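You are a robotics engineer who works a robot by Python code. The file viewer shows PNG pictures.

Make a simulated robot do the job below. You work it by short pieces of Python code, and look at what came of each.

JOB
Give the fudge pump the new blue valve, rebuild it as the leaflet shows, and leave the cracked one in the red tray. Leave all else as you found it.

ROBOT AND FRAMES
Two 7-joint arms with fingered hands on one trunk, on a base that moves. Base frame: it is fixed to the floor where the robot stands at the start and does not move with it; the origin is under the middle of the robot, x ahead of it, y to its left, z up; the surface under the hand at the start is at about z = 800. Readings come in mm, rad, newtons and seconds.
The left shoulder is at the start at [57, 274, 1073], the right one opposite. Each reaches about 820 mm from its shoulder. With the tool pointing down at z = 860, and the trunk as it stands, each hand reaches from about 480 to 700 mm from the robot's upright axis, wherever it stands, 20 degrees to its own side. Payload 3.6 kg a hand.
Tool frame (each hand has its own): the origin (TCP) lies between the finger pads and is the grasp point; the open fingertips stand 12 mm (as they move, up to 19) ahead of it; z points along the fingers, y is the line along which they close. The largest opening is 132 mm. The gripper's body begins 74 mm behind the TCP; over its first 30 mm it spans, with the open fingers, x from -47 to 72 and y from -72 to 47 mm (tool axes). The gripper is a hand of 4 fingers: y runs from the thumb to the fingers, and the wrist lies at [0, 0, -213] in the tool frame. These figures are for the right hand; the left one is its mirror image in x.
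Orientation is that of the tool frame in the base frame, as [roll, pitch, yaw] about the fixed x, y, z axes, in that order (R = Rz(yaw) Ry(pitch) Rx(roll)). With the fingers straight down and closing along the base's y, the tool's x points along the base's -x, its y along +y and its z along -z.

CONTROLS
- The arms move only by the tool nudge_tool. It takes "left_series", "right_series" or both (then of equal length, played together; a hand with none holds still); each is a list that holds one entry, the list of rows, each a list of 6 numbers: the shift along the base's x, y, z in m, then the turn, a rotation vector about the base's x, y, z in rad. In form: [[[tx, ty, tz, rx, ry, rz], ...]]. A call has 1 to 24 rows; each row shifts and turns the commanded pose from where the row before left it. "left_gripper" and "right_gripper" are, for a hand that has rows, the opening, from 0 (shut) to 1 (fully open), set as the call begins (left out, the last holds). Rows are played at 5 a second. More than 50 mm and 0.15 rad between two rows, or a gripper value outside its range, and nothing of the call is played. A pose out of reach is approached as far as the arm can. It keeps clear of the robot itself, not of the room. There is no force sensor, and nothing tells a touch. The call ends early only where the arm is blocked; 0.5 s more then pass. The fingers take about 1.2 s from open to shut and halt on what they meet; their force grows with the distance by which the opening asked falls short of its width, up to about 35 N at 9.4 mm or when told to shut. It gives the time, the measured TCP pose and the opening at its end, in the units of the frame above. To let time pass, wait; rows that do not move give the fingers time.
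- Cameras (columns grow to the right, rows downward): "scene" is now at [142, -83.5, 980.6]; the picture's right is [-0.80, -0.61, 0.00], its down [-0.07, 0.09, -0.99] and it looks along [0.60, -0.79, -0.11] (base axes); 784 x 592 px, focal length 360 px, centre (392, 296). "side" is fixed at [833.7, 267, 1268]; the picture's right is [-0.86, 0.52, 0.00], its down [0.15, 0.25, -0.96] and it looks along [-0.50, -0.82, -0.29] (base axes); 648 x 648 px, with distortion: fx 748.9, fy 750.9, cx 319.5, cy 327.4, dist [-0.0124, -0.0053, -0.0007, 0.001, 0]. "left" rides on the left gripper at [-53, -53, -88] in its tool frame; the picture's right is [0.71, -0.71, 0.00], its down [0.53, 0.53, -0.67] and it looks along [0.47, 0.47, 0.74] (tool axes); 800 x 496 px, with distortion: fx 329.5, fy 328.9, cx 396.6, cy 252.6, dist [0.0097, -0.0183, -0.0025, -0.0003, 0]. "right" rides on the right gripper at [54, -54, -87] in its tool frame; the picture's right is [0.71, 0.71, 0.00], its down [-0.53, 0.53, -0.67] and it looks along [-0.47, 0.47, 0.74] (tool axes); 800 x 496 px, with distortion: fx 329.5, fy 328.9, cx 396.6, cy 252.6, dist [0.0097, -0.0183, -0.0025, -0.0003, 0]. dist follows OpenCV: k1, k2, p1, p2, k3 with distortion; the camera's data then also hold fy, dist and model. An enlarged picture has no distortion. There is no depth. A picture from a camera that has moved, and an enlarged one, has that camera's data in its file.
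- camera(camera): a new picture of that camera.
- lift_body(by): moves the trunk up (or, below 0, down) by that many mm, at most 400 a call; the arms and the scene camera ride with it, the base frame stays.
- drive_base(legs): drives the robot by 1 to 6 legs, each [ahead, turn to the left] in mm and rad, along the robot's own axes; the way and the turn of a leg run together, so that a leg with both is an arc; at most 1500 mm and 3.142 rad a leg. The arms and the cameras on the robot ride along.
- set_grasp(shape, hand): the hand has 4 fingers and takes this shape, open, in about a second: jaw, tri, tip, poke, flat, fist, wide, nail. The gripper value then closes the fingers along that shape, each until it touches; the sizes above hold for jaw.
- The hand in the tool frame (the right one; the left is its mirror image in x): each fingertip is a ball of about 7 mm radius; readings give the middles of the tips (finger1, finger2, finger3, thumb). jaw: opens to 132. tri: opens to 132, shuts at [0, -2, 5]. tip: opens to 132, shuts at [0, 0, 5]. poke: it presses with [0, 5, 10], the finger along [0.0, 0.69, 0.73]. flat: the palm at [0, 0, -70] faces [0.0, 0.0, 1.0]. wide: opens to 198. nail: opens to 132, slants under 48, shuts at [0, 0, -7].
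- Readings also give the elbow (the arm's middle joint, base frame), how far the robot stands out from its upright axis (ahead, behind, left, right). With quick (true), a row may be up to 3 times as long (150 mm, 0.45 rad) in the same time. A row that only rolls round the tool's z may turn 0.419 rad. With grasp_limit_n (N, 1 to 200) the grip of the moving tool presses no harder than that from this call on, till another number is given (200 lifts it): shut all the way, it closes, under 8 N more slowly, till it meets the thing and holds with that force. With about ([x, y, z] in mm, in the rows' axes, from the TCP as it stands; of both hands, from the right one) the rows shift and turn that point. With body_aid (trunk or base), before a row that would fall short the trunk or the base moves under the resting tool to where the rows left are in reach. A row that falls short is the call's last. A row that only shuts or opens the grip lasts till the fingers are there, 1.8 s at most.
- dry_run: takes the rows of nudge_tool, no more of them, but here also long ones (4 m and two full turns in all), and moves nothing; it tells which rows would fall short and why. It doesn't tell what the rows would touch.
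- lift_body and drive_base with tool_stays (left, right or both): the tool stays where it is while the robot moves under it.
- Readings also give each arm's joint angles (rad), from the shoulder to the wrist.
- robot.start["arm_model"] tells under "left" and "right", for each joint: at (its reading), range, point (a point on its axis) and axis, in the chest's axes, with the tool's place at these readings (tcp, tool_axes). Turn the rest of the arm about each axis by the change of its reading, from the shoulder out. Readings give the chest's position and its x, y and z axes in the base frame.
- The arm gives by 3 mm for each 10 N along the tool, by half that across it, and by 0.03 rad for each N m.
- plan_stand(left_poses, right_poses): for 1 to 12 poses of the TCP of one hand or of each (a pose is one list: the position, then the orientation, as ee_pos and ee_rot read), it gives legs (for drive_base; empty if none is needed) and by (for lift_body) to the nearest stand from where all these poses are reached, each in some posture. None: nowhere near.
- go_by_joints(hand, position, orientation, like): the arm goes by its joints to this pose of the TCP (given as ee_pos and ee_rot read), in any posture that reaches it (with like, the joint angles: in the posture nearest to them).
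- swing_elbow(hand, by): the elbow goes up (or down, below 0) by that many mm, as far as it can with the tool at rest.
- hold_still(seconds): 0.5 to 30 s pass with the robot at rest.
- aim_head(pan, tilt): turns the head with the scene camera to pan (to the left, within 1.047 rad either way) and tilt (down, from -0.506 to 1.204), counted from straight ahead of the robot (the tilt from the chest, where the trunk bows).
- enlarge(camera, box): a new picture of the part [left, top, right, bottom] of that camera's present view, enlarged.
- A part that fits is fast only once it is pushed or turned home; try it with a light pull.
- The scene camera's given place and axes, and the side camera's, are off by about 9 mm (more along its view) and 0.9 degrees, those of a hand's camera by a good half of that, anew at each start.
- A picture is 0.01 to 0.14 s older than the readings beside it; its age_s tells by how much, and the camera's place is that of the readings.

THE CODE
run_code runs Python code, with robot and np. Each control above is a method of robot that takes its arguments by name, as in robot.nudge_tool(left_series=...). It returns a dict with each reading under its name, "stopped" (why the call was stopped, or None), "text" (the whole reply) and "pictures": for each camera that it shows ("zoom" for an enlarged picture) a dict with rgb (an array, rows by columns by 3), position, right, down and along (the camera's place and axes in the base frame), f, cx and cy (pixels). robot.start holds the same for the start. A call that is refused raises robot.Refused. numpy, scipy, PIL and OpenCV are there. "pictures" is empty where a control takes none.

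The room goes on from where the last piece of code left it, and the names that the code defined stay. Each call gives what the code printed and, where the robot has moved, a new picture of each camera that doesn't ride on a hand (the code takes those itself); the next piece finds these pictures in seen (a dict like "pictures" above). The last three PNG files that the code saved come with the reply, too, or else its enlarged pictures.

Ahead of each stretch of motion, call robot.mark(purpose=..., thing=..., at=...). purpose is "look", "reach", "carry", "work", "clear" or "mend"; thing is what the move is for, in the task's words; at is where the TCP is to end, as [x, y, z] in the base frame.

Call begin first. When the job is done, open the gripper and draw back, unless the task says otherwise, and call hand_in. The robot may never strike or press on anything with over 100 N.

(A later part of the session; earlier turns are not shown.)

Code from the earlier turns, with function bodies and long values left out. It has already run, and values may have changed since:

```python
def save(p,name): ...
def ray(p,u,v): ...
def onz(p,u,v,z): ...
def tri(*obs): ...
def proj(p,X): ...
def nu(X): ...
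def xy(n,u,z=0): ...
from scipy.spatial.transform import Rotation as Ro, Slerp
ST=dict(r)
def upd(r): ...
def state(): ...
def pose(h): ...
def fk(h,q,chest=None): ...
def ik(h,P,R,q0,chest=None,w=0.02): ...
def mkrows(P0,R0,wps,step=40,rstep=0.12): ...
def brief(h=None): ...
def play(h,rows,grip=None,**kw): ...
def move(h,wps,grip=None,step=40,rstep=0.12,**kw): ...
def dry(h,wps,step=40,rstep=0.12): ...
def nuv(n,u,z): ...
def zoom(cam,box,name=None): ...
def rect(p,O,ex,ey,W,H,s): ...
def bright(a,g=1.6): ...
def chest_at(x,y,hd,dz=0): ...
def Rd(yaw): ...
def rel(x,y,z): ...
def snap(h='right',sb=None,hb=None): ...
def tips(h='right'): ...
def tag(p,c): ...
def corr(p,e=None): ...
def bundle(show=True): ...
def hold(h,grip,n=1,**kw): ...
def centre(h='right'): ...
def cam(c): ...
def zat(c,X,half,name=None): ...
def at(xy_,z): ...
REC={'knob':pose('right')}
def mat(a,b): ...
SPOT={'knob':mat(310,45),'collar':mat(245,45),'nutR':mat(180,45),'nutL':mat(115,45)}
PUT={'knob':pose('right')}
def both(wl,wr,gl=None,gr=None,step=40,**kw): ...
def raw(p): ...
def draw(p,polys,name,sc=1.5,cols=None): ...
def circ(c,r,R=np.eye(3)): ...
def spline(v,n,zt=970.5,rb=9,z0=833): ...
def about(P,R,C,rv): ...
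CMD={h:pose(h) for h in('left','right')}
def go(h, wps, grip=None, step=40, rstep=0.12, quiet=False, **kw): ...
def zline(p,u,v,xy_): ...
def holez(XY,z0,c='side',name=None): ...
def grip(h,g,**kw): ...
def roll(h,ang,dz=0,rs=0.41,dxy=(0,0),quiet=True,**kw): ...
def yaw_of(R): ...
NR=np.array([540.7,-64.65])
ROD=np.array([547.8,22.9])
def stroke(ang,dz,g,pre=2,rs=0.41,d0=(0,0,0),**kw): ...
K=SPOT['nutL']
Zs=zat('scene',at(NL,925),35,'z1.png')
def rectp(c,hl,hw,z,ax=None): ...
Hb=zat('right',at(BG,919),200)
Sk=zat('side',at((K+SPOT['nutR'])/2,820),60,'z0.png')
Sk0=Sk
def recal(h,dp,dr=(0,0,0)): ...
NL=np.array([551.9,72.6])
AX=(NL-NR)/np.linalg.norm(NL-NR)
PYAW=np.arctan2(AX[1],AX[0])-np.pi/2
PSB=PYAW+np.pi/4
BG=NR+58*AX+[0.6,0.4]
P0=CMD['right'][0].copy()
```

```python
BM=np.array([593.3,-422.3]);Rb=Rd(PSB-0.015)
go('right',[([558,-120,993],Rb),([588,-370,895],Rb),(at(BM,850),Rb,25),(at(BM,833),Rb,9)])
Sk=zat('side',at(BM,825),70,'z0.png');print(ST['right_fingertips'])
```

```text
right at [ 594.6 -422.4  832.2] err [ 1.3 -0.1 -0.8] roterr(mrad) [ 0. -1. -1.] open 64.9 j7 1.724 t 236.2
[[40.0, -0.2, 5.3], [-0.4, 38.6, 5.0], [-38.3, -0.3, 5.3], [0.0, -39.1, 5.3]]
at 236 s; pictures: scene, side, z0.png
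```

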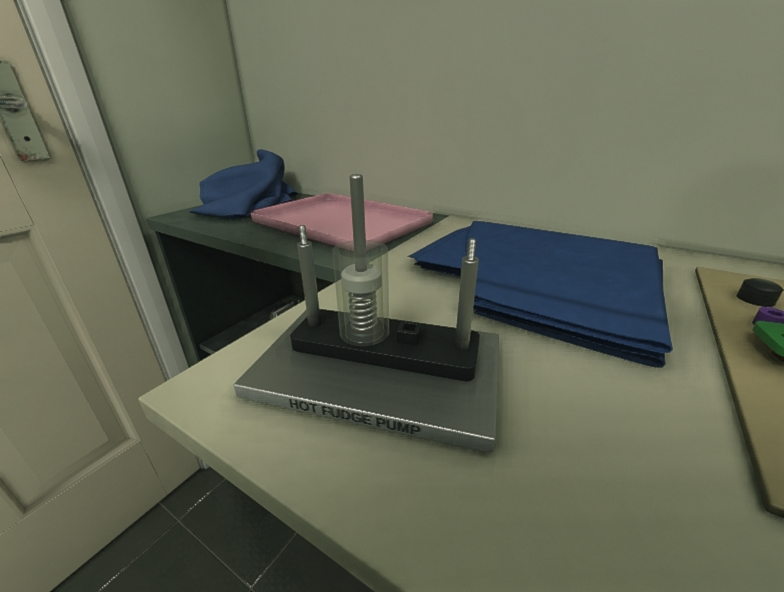

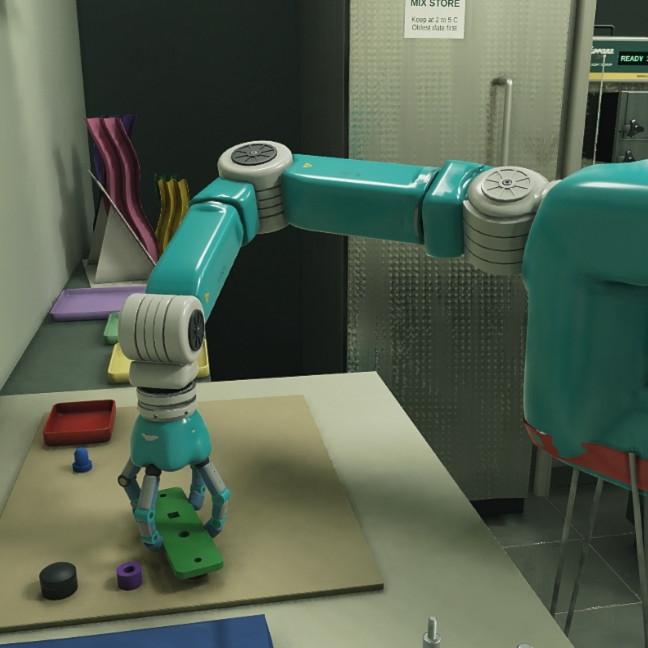

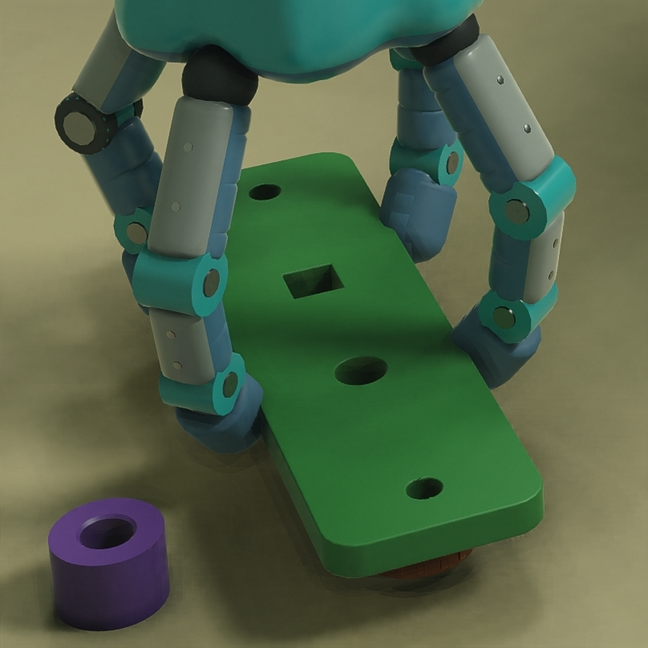

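```python
go('right',[(at(BM,830.8),None,3)])
robot.mark(purpose="clear",thing="green bridge",at=list(at(BM,860)))
grip('right',0.64);PUT['bridge']=(CMD['right'][0].copy(),CMD['right'][1].copy())
robot.mark(purpose="reach",thing="clear cylinder",at=list(at(ROD,910)))
Rb=Rd(PSB)
go('right',[(at(BM,858),None,15),([560,-130,1000],Rb),(at(ROD+[0,-15],1003),Rb),(at(ROD,990),Rb,15),(at(ROD,945),Rb,22)],grip=None)
Zt=zat('scene',at(ROD,900),110);Hb=zat('right',at(ROD,900),100)
ov=[circ(at(ROD,910.5),21),circ(at(ROD,910.5),17),circ(at(ROD,831.5),21),circ(at(ROD,968),3)]
draw(Zt,ov,'z0.png');draw(Hb,ov,'z1.png');Sk=zat('side',at(BM,825),70,'z2.png')
```

```text
right at [ 593.4 -423.9  831.5] err [ 0.1 -1.6  0.7] roterr(mrad) [-3. -1. -1.] open 64.9 j7 1.726 t 236.9
right at [548.8  23.4 946.4] err [1.  0.5 1.4] roterr(mrad) [-5.  1.  2.] open 84.0 j7 2.424 t 242.5
at 242 s; pictures: scene, side, z0.png, z1.png, z2.png
```

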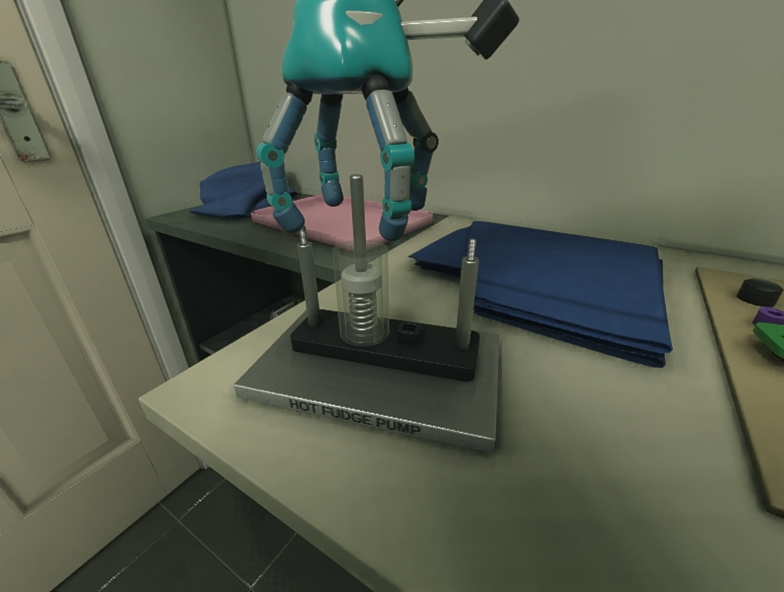

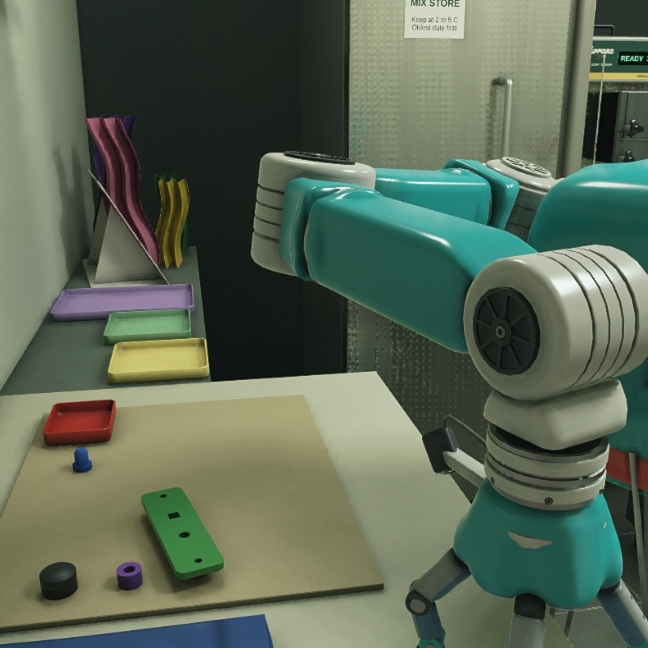

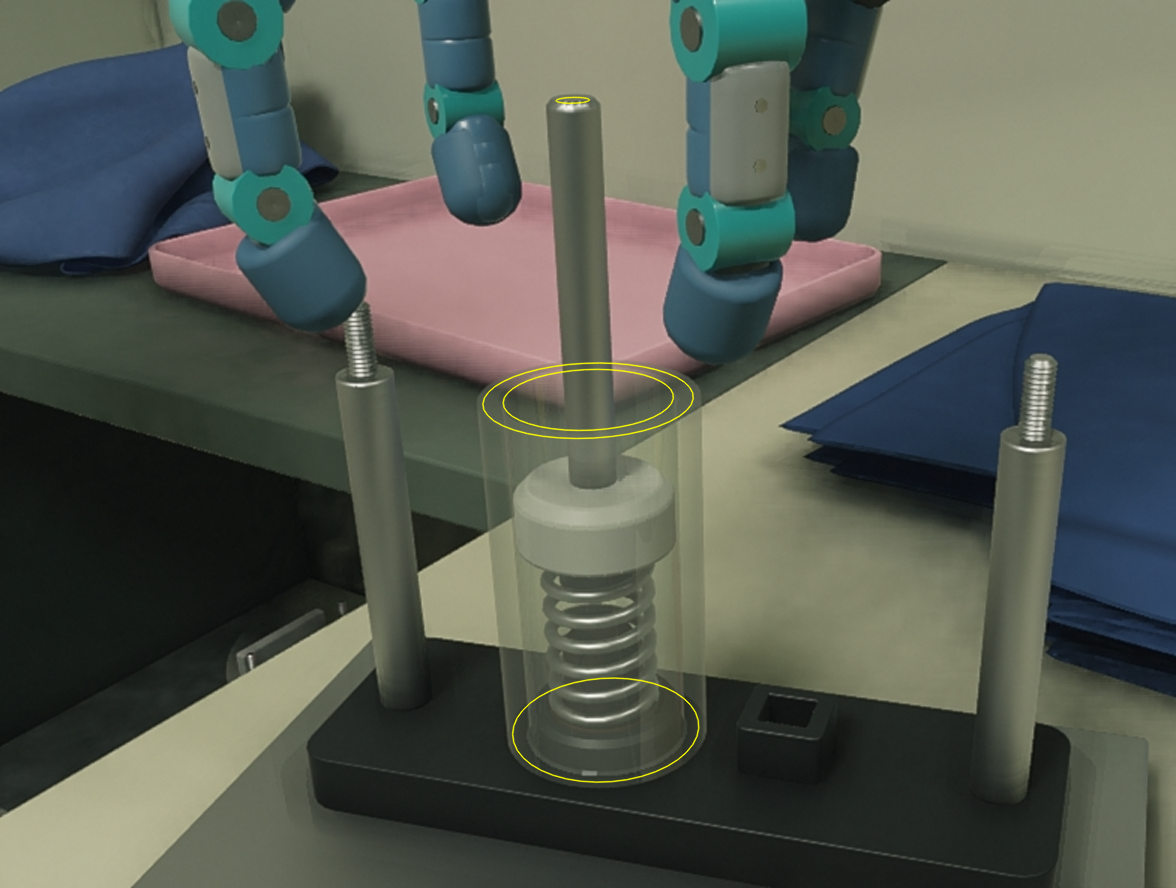

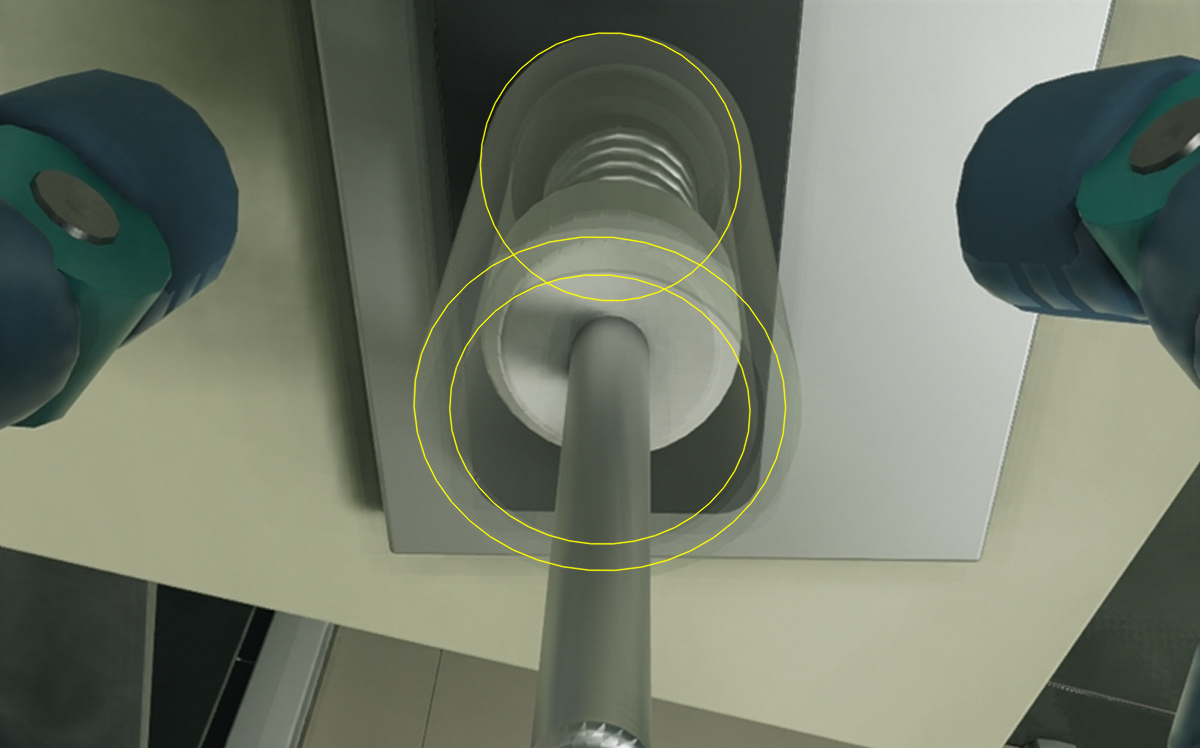

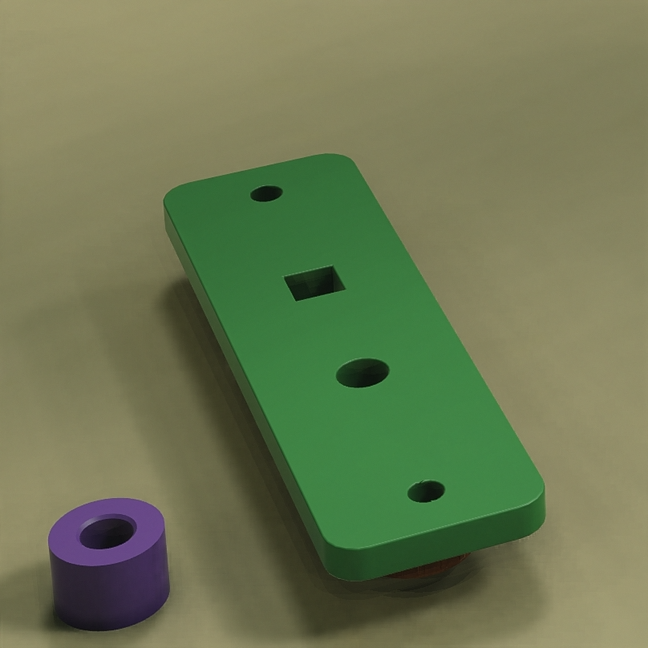

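```python
recal('right',[0.7,-0.1,0.7],[-3,0,0])
go('right',[(at(ROD,909.5),Rb,12)],grip=0.46)
hold('right',0,grasp_limit_n=12)
REC['cyl']=(CMD['right'][0].copy(),CMD['right'][1].copy())
Hc0=zat('right',at(ROD,900),130,'z1.png')
robot.mark(purpose="carry",thing="clear cylinder",at=[505,-320,885.5])
go('right',[(at(ROD,921),None,4),(at(ROD,985),None,8)])
print(ST['right_fingertips'])
Zt=zat('scene',at(ROD,915),130,'z0.png')
```

```text
right at [547.1  23.1 909. ] err [-0.7  0.2 -0.5] roterr(mrad) [3. 1. 2.] open 60.2 j7 2.435 t 243.8
right pos [547.1, 23.0, 909.2] rot [3.139, 0.001, -2.436] open 37.1 q [1.648, 0.353, -1.389, 1.41, -1.501, 1.461, 2.435]
 tips [[24.7, -1.0, 5.3], [0.8, 27.1, 5.9], [-28.2, -0.1, 6.0], [0.9, -26.1, 6.1]] centre [548.1  24.5 909.2]
right at [548.3  21.5 985. ] err [ 0.5 -1.4  0. ] roterr(mrad) [3. 1. 2.] open 36.7 j7 2.416 t 247.8
[[23.3, -0.4, 4.6], [0.2, 26.0, 5.4], [-27.4, 0.0, 5.2], [0.2, -25.3, 4.9]]
at 248 s; pictures: scene, side, z1.png, z0.png
```

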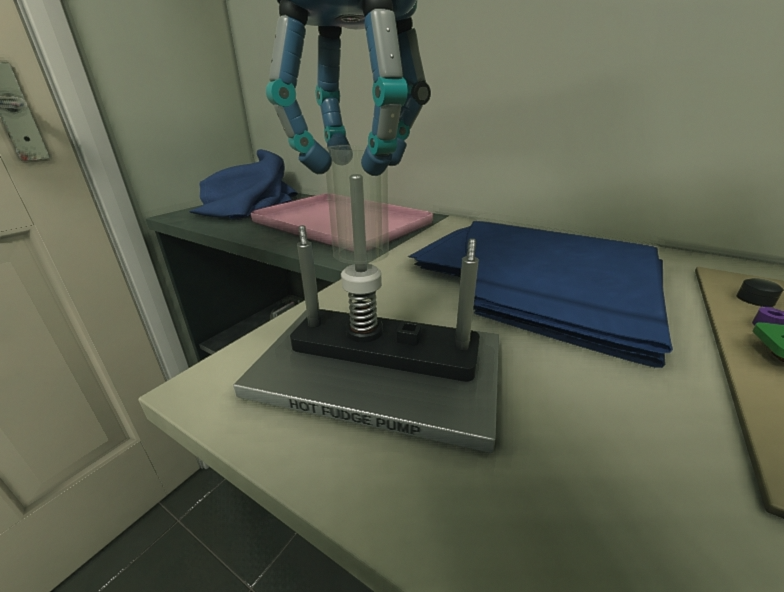

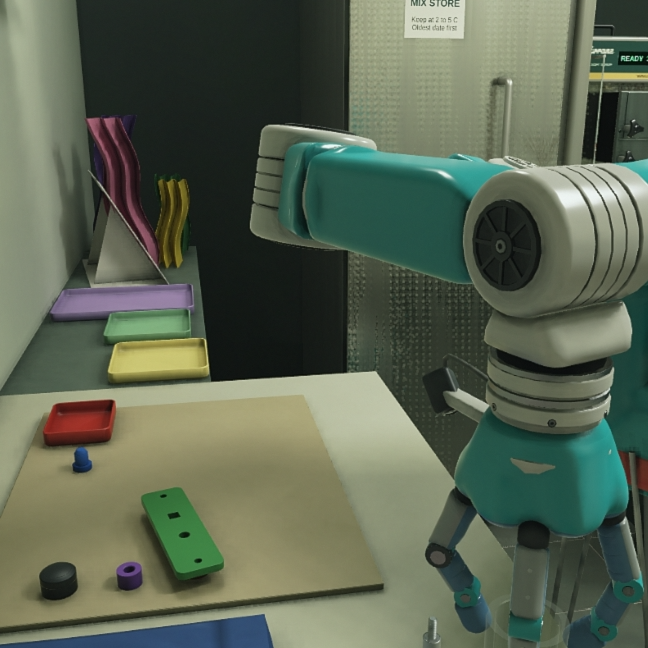

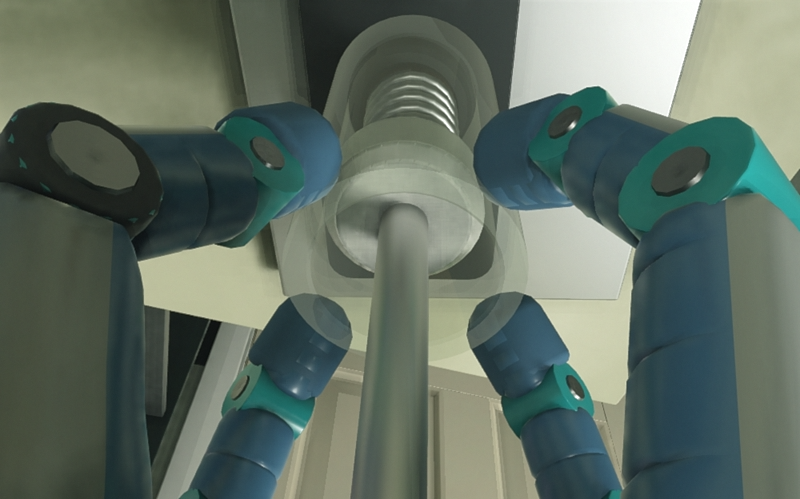

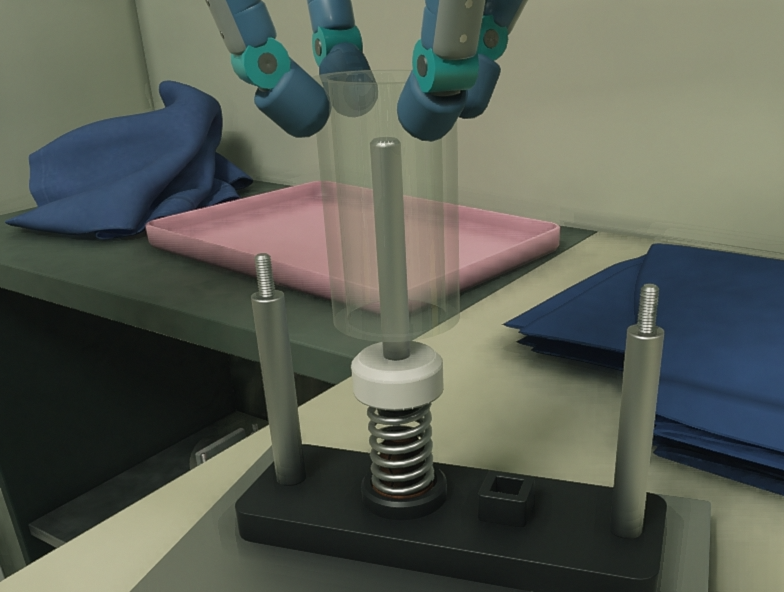

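```python
SPOT['cyl']=np.array([490.,-525.]);SPOT['piston']=np.array([500.,-435.]);SPOT['spring']=np.array([508.,-305.])
K=SPOT['cyl']
robot.mark(purpose="carry",thing="clear cylinder",at=list(at(K,885.5)))
go('right',[(at(ROD,1062),None,20),([535,-130,1050],None),(at(K+[5,60],950),None),(at(K,910),None,25),(at(K,887),None,8)])
print(ST['right_fingertips'],ST['right_joint angles'])
Sk=zat('side',at(K,835),60,'z0.png');Zp=zat('scene',at(ROD,865),45,'z1.png')
```

```text
right at [ 490.  -525.4  888.6] err [ 0.  -0.4  1.6] roterr(mrad) [3. 1. 2.] open 36.6 j7 1.435 t 252.9
[[24.3, 0.1, 6.0], [-0.2, 25.8, 5.6], [-27.4, 0.0, 5.2], [-0.3, -25.3, 6.4]] [0.986, 2.021, -1.347, 2.176, -1.424, 1.07, 1.435]
at 253 s; pictures: scene, side, z0.png, z1.png
```

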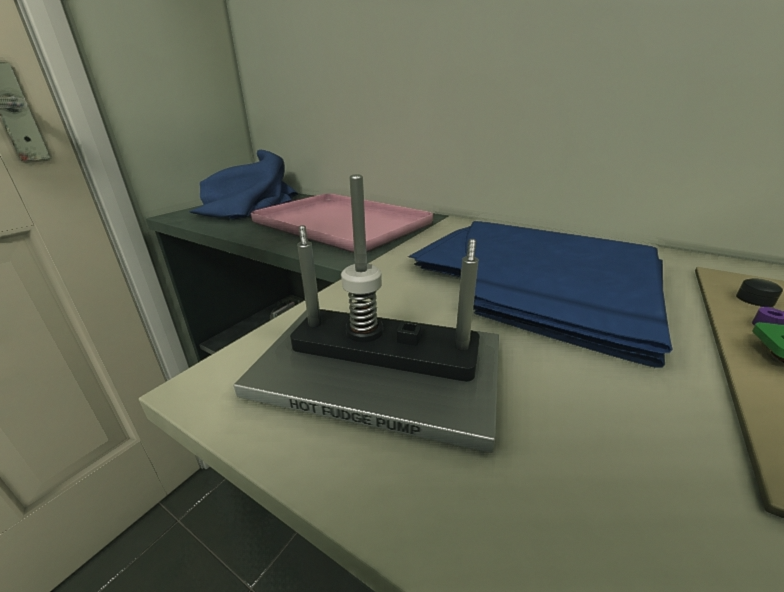

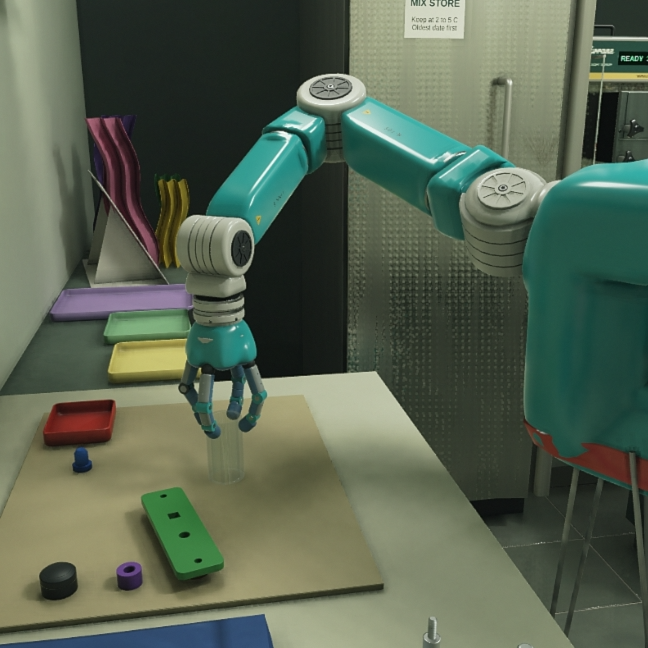

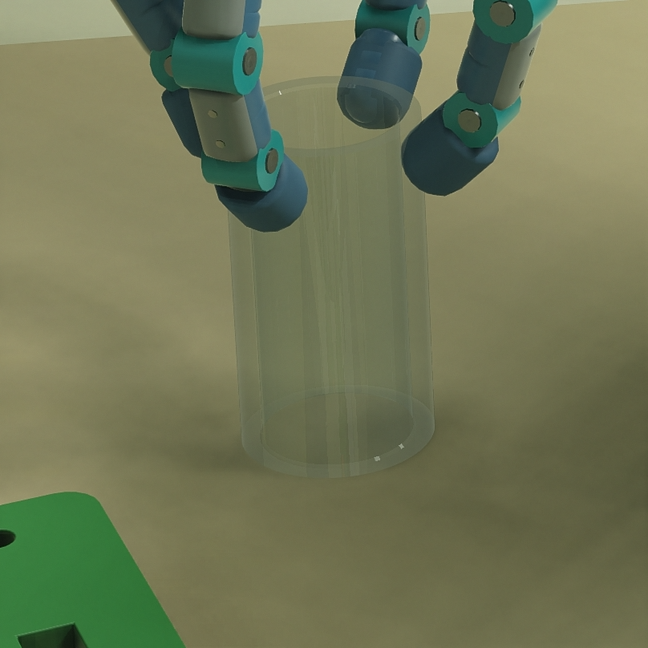

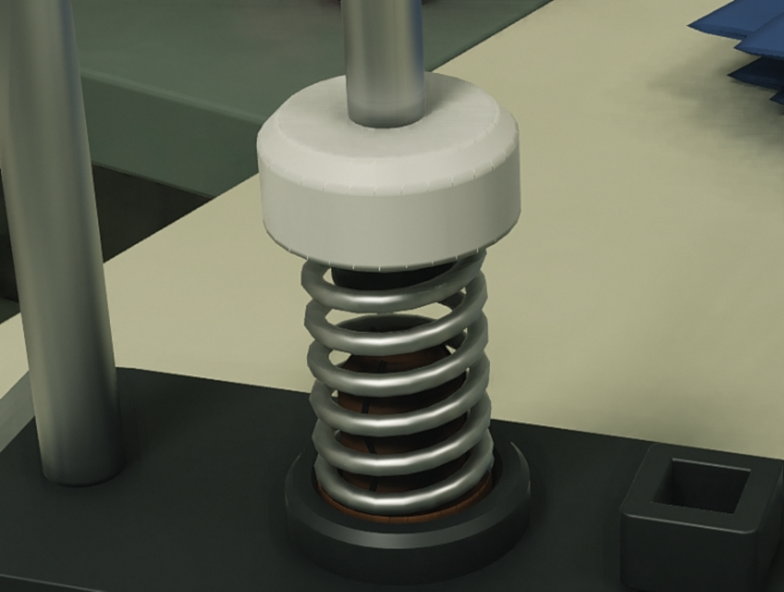

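```python
print(zline(Sk,338,432,centre()[:2]),centre())
go('right',[(at(K,884.8),None,3)])
robot.mark(purpose="clear",thing="clear cylinder",at=list(at(K,915)))
grip('right',0.46);PUT['cyl']=(CMD['right'][0].copy(),CMD['right'][1].copy())
robot.mark(purpose="reach",thing="piston",at=list(at(ROD,915)))
go('right',[(at(K,915),None,15),([530,-140,1000],None),(at(ROD+[0,-12],1003),None),(at(ROD,992),None,12)],grip=None)
Zt=zat('scene',at(ROD,920),110);Hb=zat('right',at(ROD,930),100)
ov=[circ(at(ROD,887),16.7),circ(at(ROD,876),16.7),circ(at(ROD,968),3)]
draw(Zt,ov,'z0.png');draw(Hb,ov,'z1.png');Sk=zat('side',at(K,835),60,'z2.png')
```

```text
(807.52, array([-1.49,  0.64])) [ 491.  -524.2  888.6]
right at [ 488.9 -525.1  886.5] err [-1.1 -0.1  1.7] roterr(mrad) [ 3. -0.  2.] open 36.6 j7 1.436 t 253.6
right at [549.7  22.7 992.7] err [ 1.9 -0.2  0.7] roterr(mrad) [3. 1. 2.] open 61.4 j7 2.41 t 259.1
at 259 s; pictures: scene, side, z0.png, z1.png, z2.png
```

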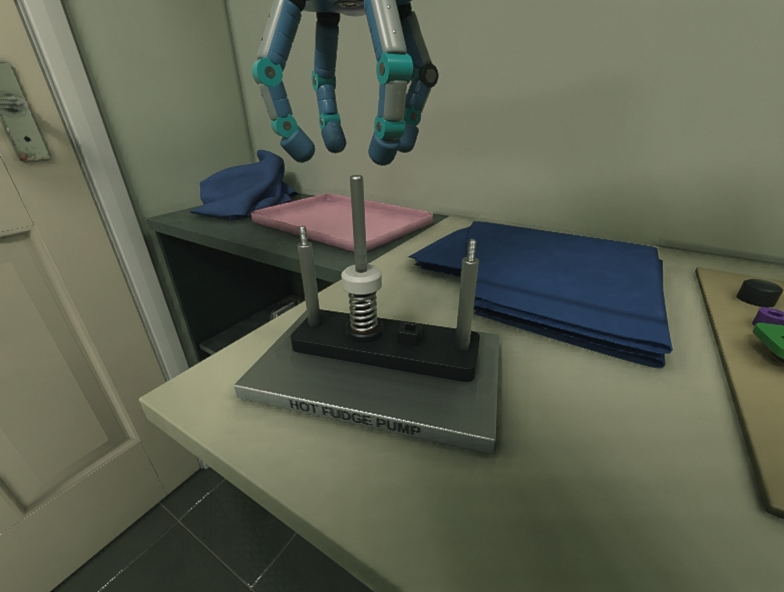

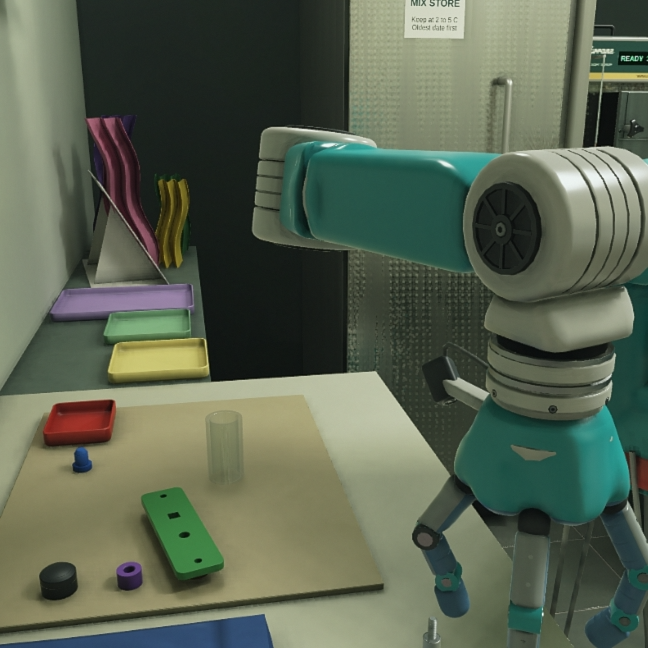

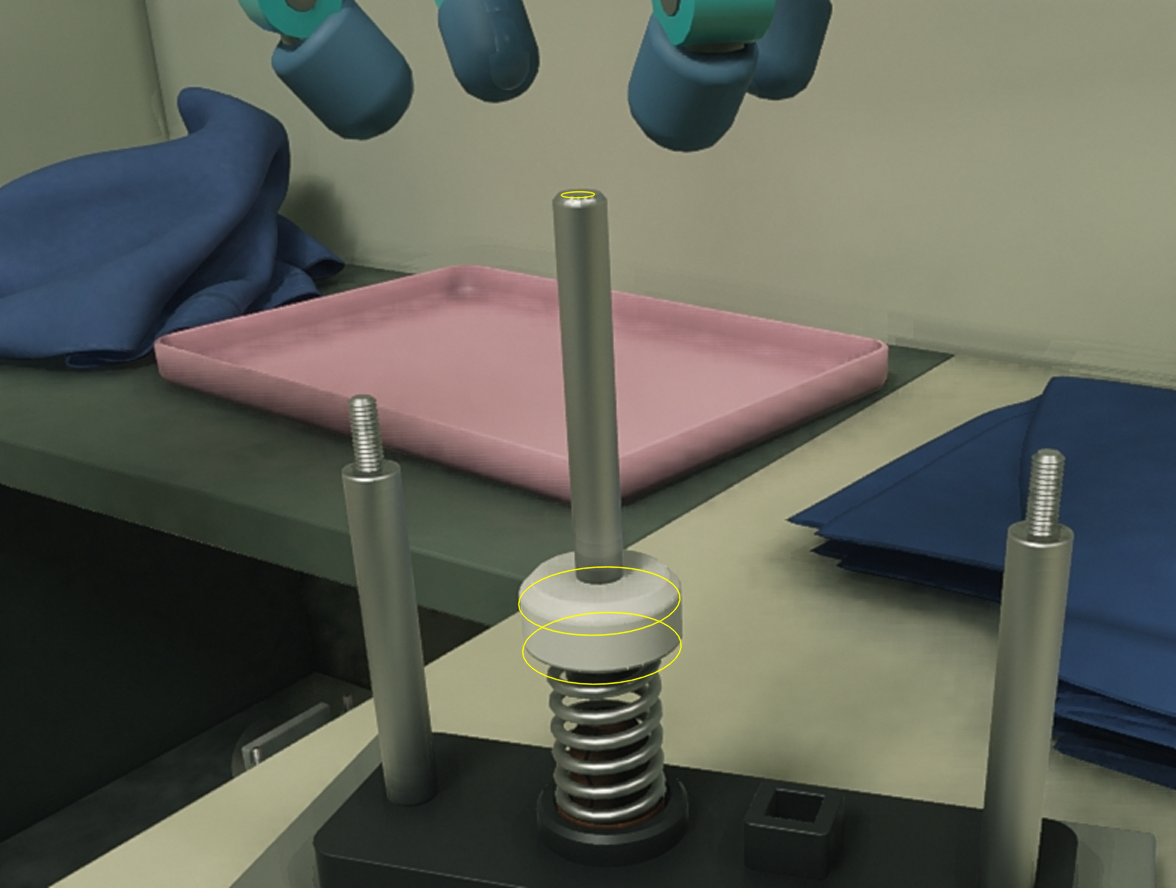

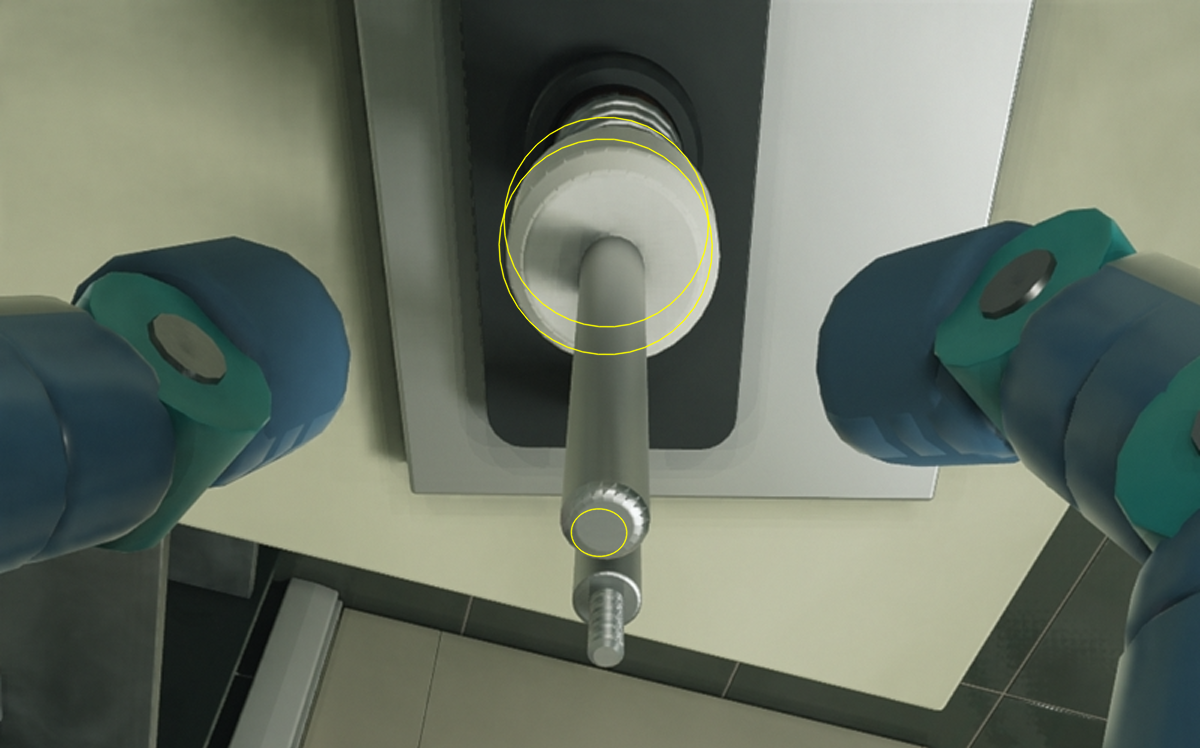

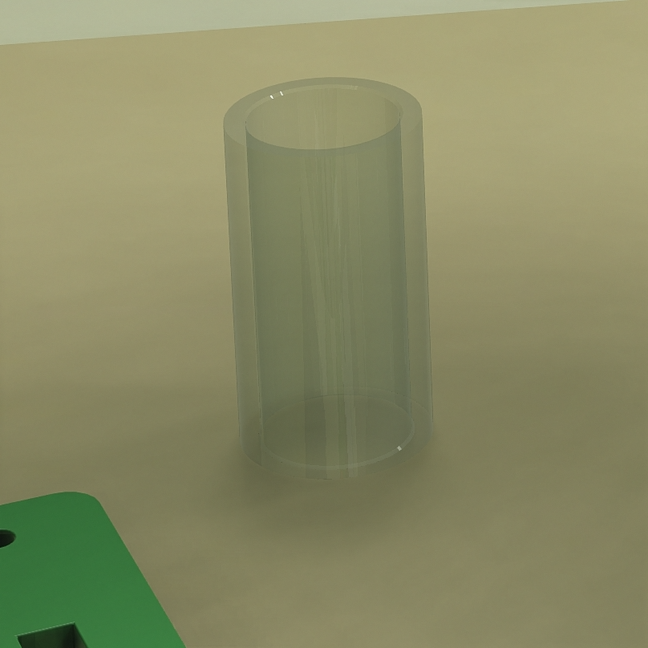

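```python
recal('right',[0.5,0,0.5])
PR=np.array([547.4,22.6])
robot.mark(purpose="reach",thing="piston",at=list(at(PR,950)))
go('right',[(at(PR,950),None,14)],grip=0.2)
hold('right',0,grasp_limit_n=10)
REC['piston']=(CMD['right'][0].copy(),CMD['right'][1].copy())
Zt=zat('scene',at(ROD,915),110,'z0.png')
robot.mark(purpose="carry",thing="piston",at=list(at(SPOT['piston'],889)))
go('right',[(at(PR,962),None,4),(at(PR,1020),None,15)])
print(ST['right_fingertips'])
Zp=zat('scene',at(ROD,955),50,'z1.png');Sp=zat('side',at(ROD,985),70,'z2.png')
```

```text
right at [547.3  23.7 950.9] err [-0.1  1.1  0.9] roterr(mrad) [3. 1. 2.] open 27.9 j7 2.428 t 260.3
right pos [547.5, 23.4, 951.0] rot [3.139, 0.001, -2.436] open 6.1 q [1.689, 0.37, -1.321, 1.403, -1.47, 1.539, 2.428]
 tips [[9.0, -0.2, 5.8], [-0.2, 10.3, 5.0], [-9.6, 0.4, 5.3], [0.0, -9.4, 5.0]] centre [547.4  23.9 951. ]
right at [ 547.1   23.3 1018.5] err [-0.3  0.7 -1.5] roterr(mrad) [3. 1. 2.] open 5.9 j7 2.409 t 263.9
[[7.6, 0.1, 5.0], [-0.3, 9.2, 4.6], [-9.6, 0.4, 5.3], [0.0, -9.4, 5.0]]
at 264 s; pictures: scene, side, z0.png, z1.png, z2.png
```

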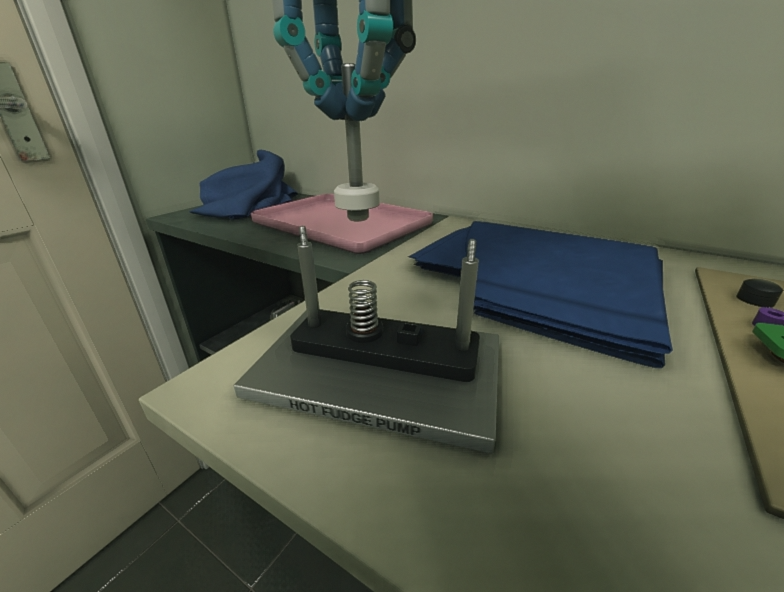

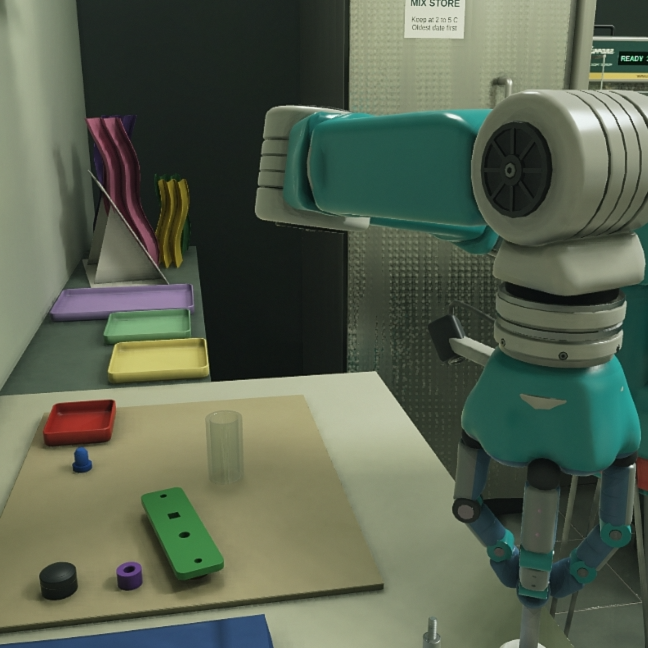

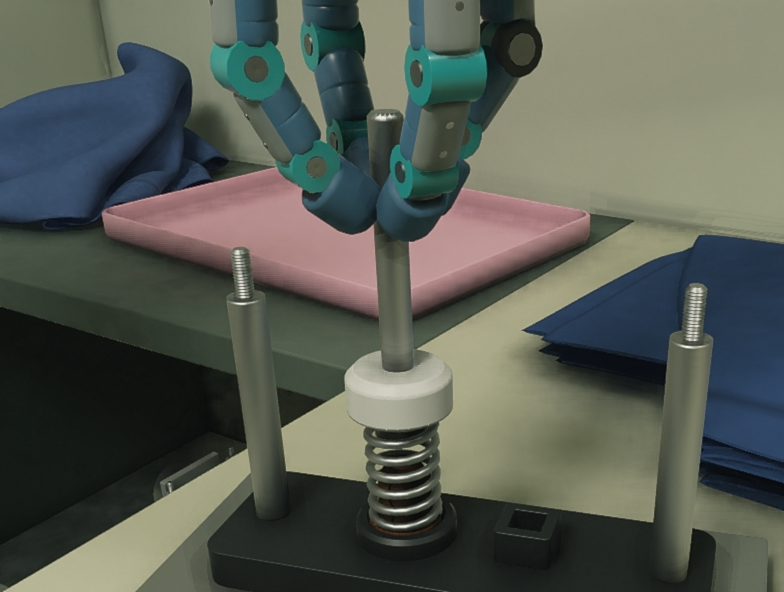

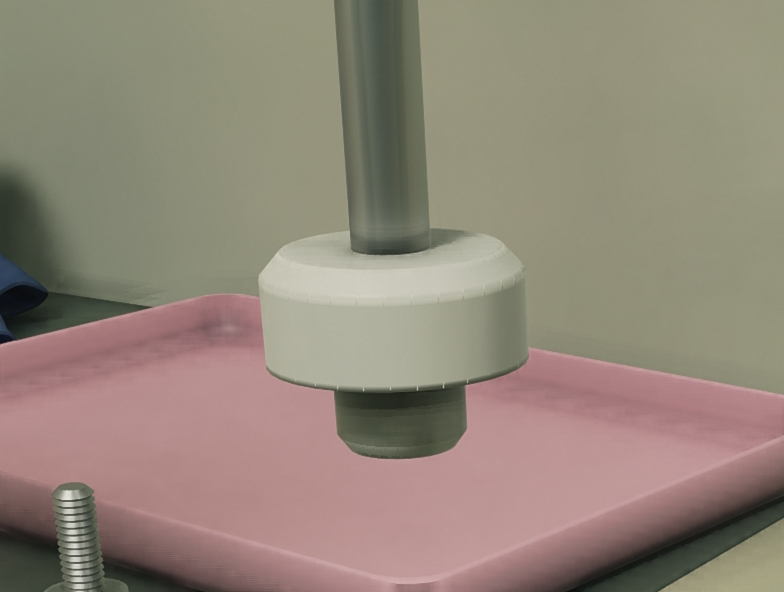

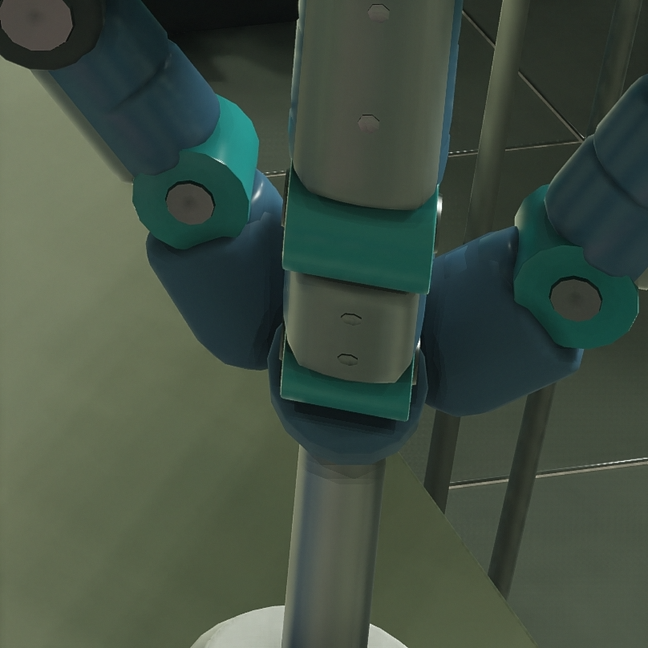

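```python
print(zline(Zp,403,447,PR),zline(Zp,376,2,PR),zline(Zp,390,245,PR))
K=SPOT['piston']
go('right',[([535,-130,1020],None),(at(K+[5,55],950),None),(at(K,912),None,25),(at(K,891.5),None,7)])
print(ST['right_fingertips'],centre())
Sk=zat('side',at(K,850),55);c=centre()[:2];draw(Sk,[circ(at(c,807),7),[at(c,807),at(c,908)]],'z0.png')
Hk=zat('right',at(K,830),70);draw(Hk,[circ(at(c,832),16.7)],'z1.png',1);Zp2=zat('scene',at(ROD,855),40,'z2.png')
```

```text
(935.59, array([-0.02,  0.06])) (989.65, array([-0.13,  0.44])) (961.43, array([-0.1 ,  0.33]))
right at [ 497.7 -435.4  890.6] err [-2.3 -0.4 -0.9] roterr(mrad) [3. 1. 2.] open 5.9 j7 1.794 t 267.8
[[7.6, 0.1, 5.0], [-0.3, 9.2, 4.6], [-8.4, -0.5, 5.6], [0.0, -9.4, 5.0]] [ 498.1 -435.2  890.6]
at 268 s; pictures: scene, side, z0.png, z1.png, z2.png
```

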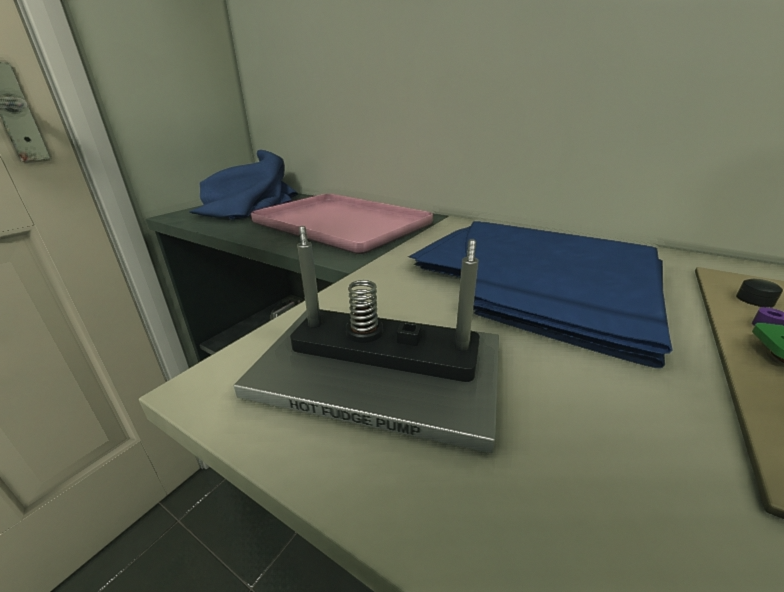

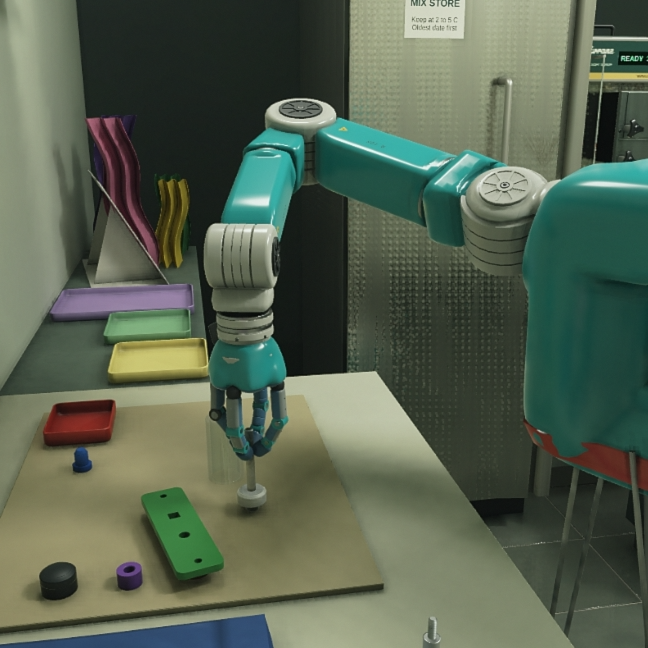

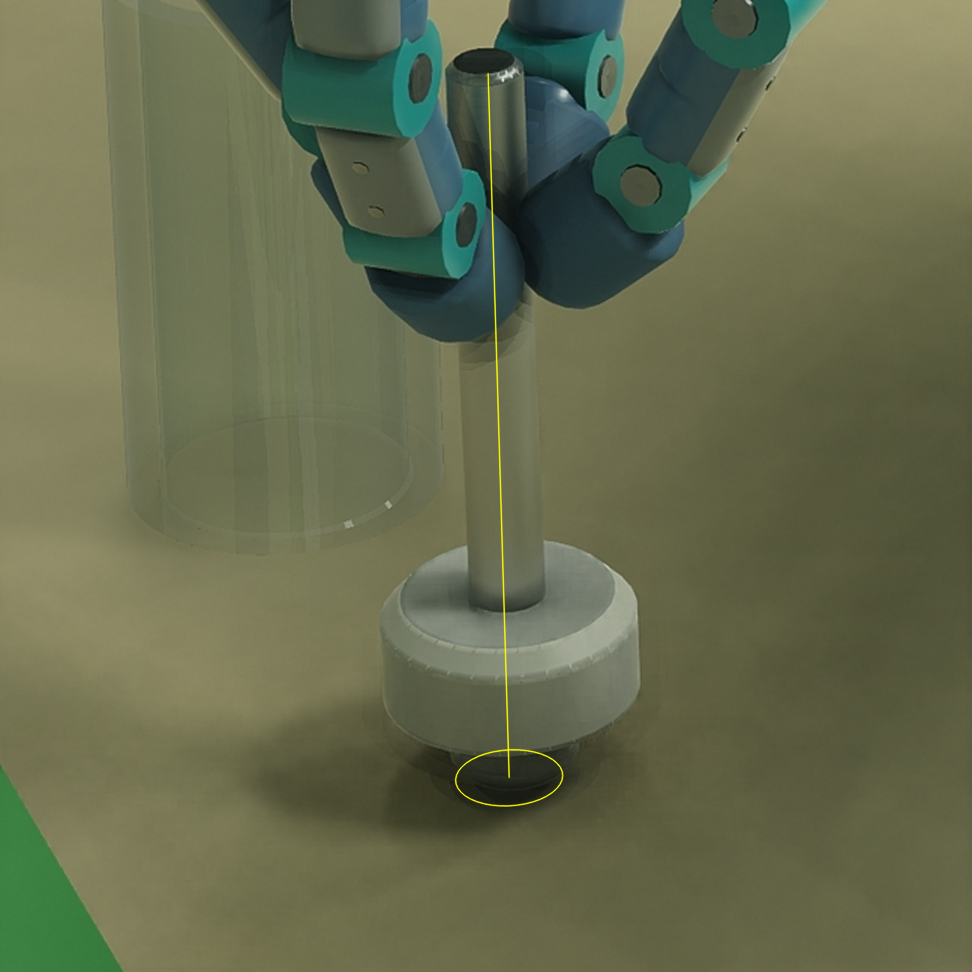

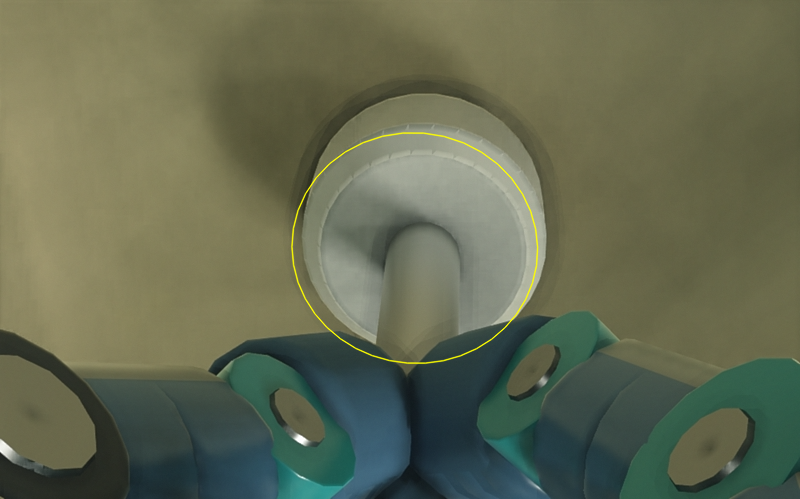

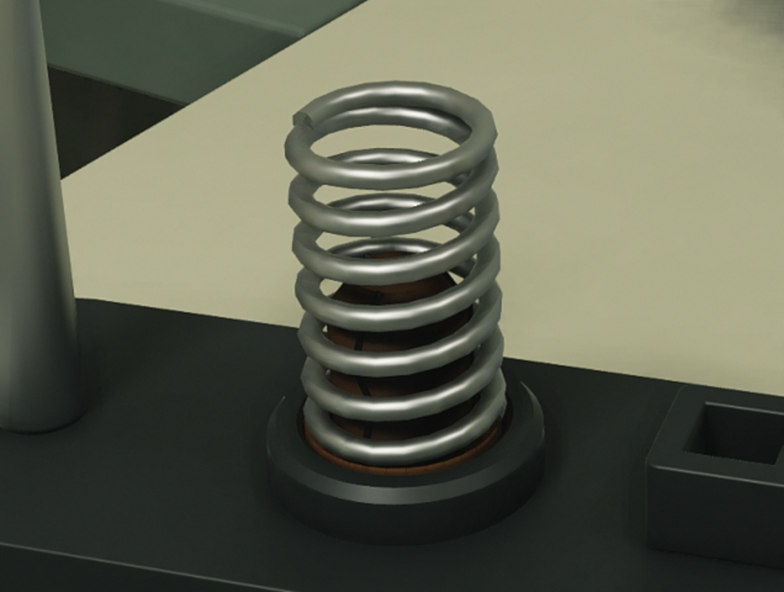

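```python
go('right',[(at(K,888.8),None,3)])
robot.mark(purpose="clear",thing="piston",at=list(at(K,935)))
grip('right',0.27);PUT['piston']=(CMD['right'][0].copy(),CMD['right'][1].copy())
Sk=zat('side',at(K,850),55,'z0.png')
PSV=PSB+np.pi/2
robot.mark(purpose="reach",thing="spring",at=list(at(ROD,873)))
go('right',[(at(K,935),None,16),([530,-170,970],Rd(PSB+0.9)),(at(ROD+[0,-10],965),Rd(PSV)),(at(ROD,955),Rd(PSV),15),(at(ROD,905),Rd(PSV),20)],rstep=0.14,grip=0.32)
Zt=zat('scene',at(ROD,880),70);Hb=zat('right',at(ROD,860),70)
ov=[circ(at(ROD,877),11),circ(at(ROD,838),16.5)]
draw(Zt,ov,'z1.png',1);draw(Hb,ov,'z2.png',1)
```

```text
right at [ 498.9 -434.5  890.6] err [-1.1  0.5  1.8] roterr(mrad) [3. 0. 2.] open 5.8 j7 1.799 t 268.5
right at [547.6  22.4 905.6] err [-0.2 -0.5  0.6] roterr(mrad) [-2.  3.  1.] open 43.1 j7 0.859 t 274.0
at 274 s; pictures: scene, side, z0.png, z1.png, z2.png
```

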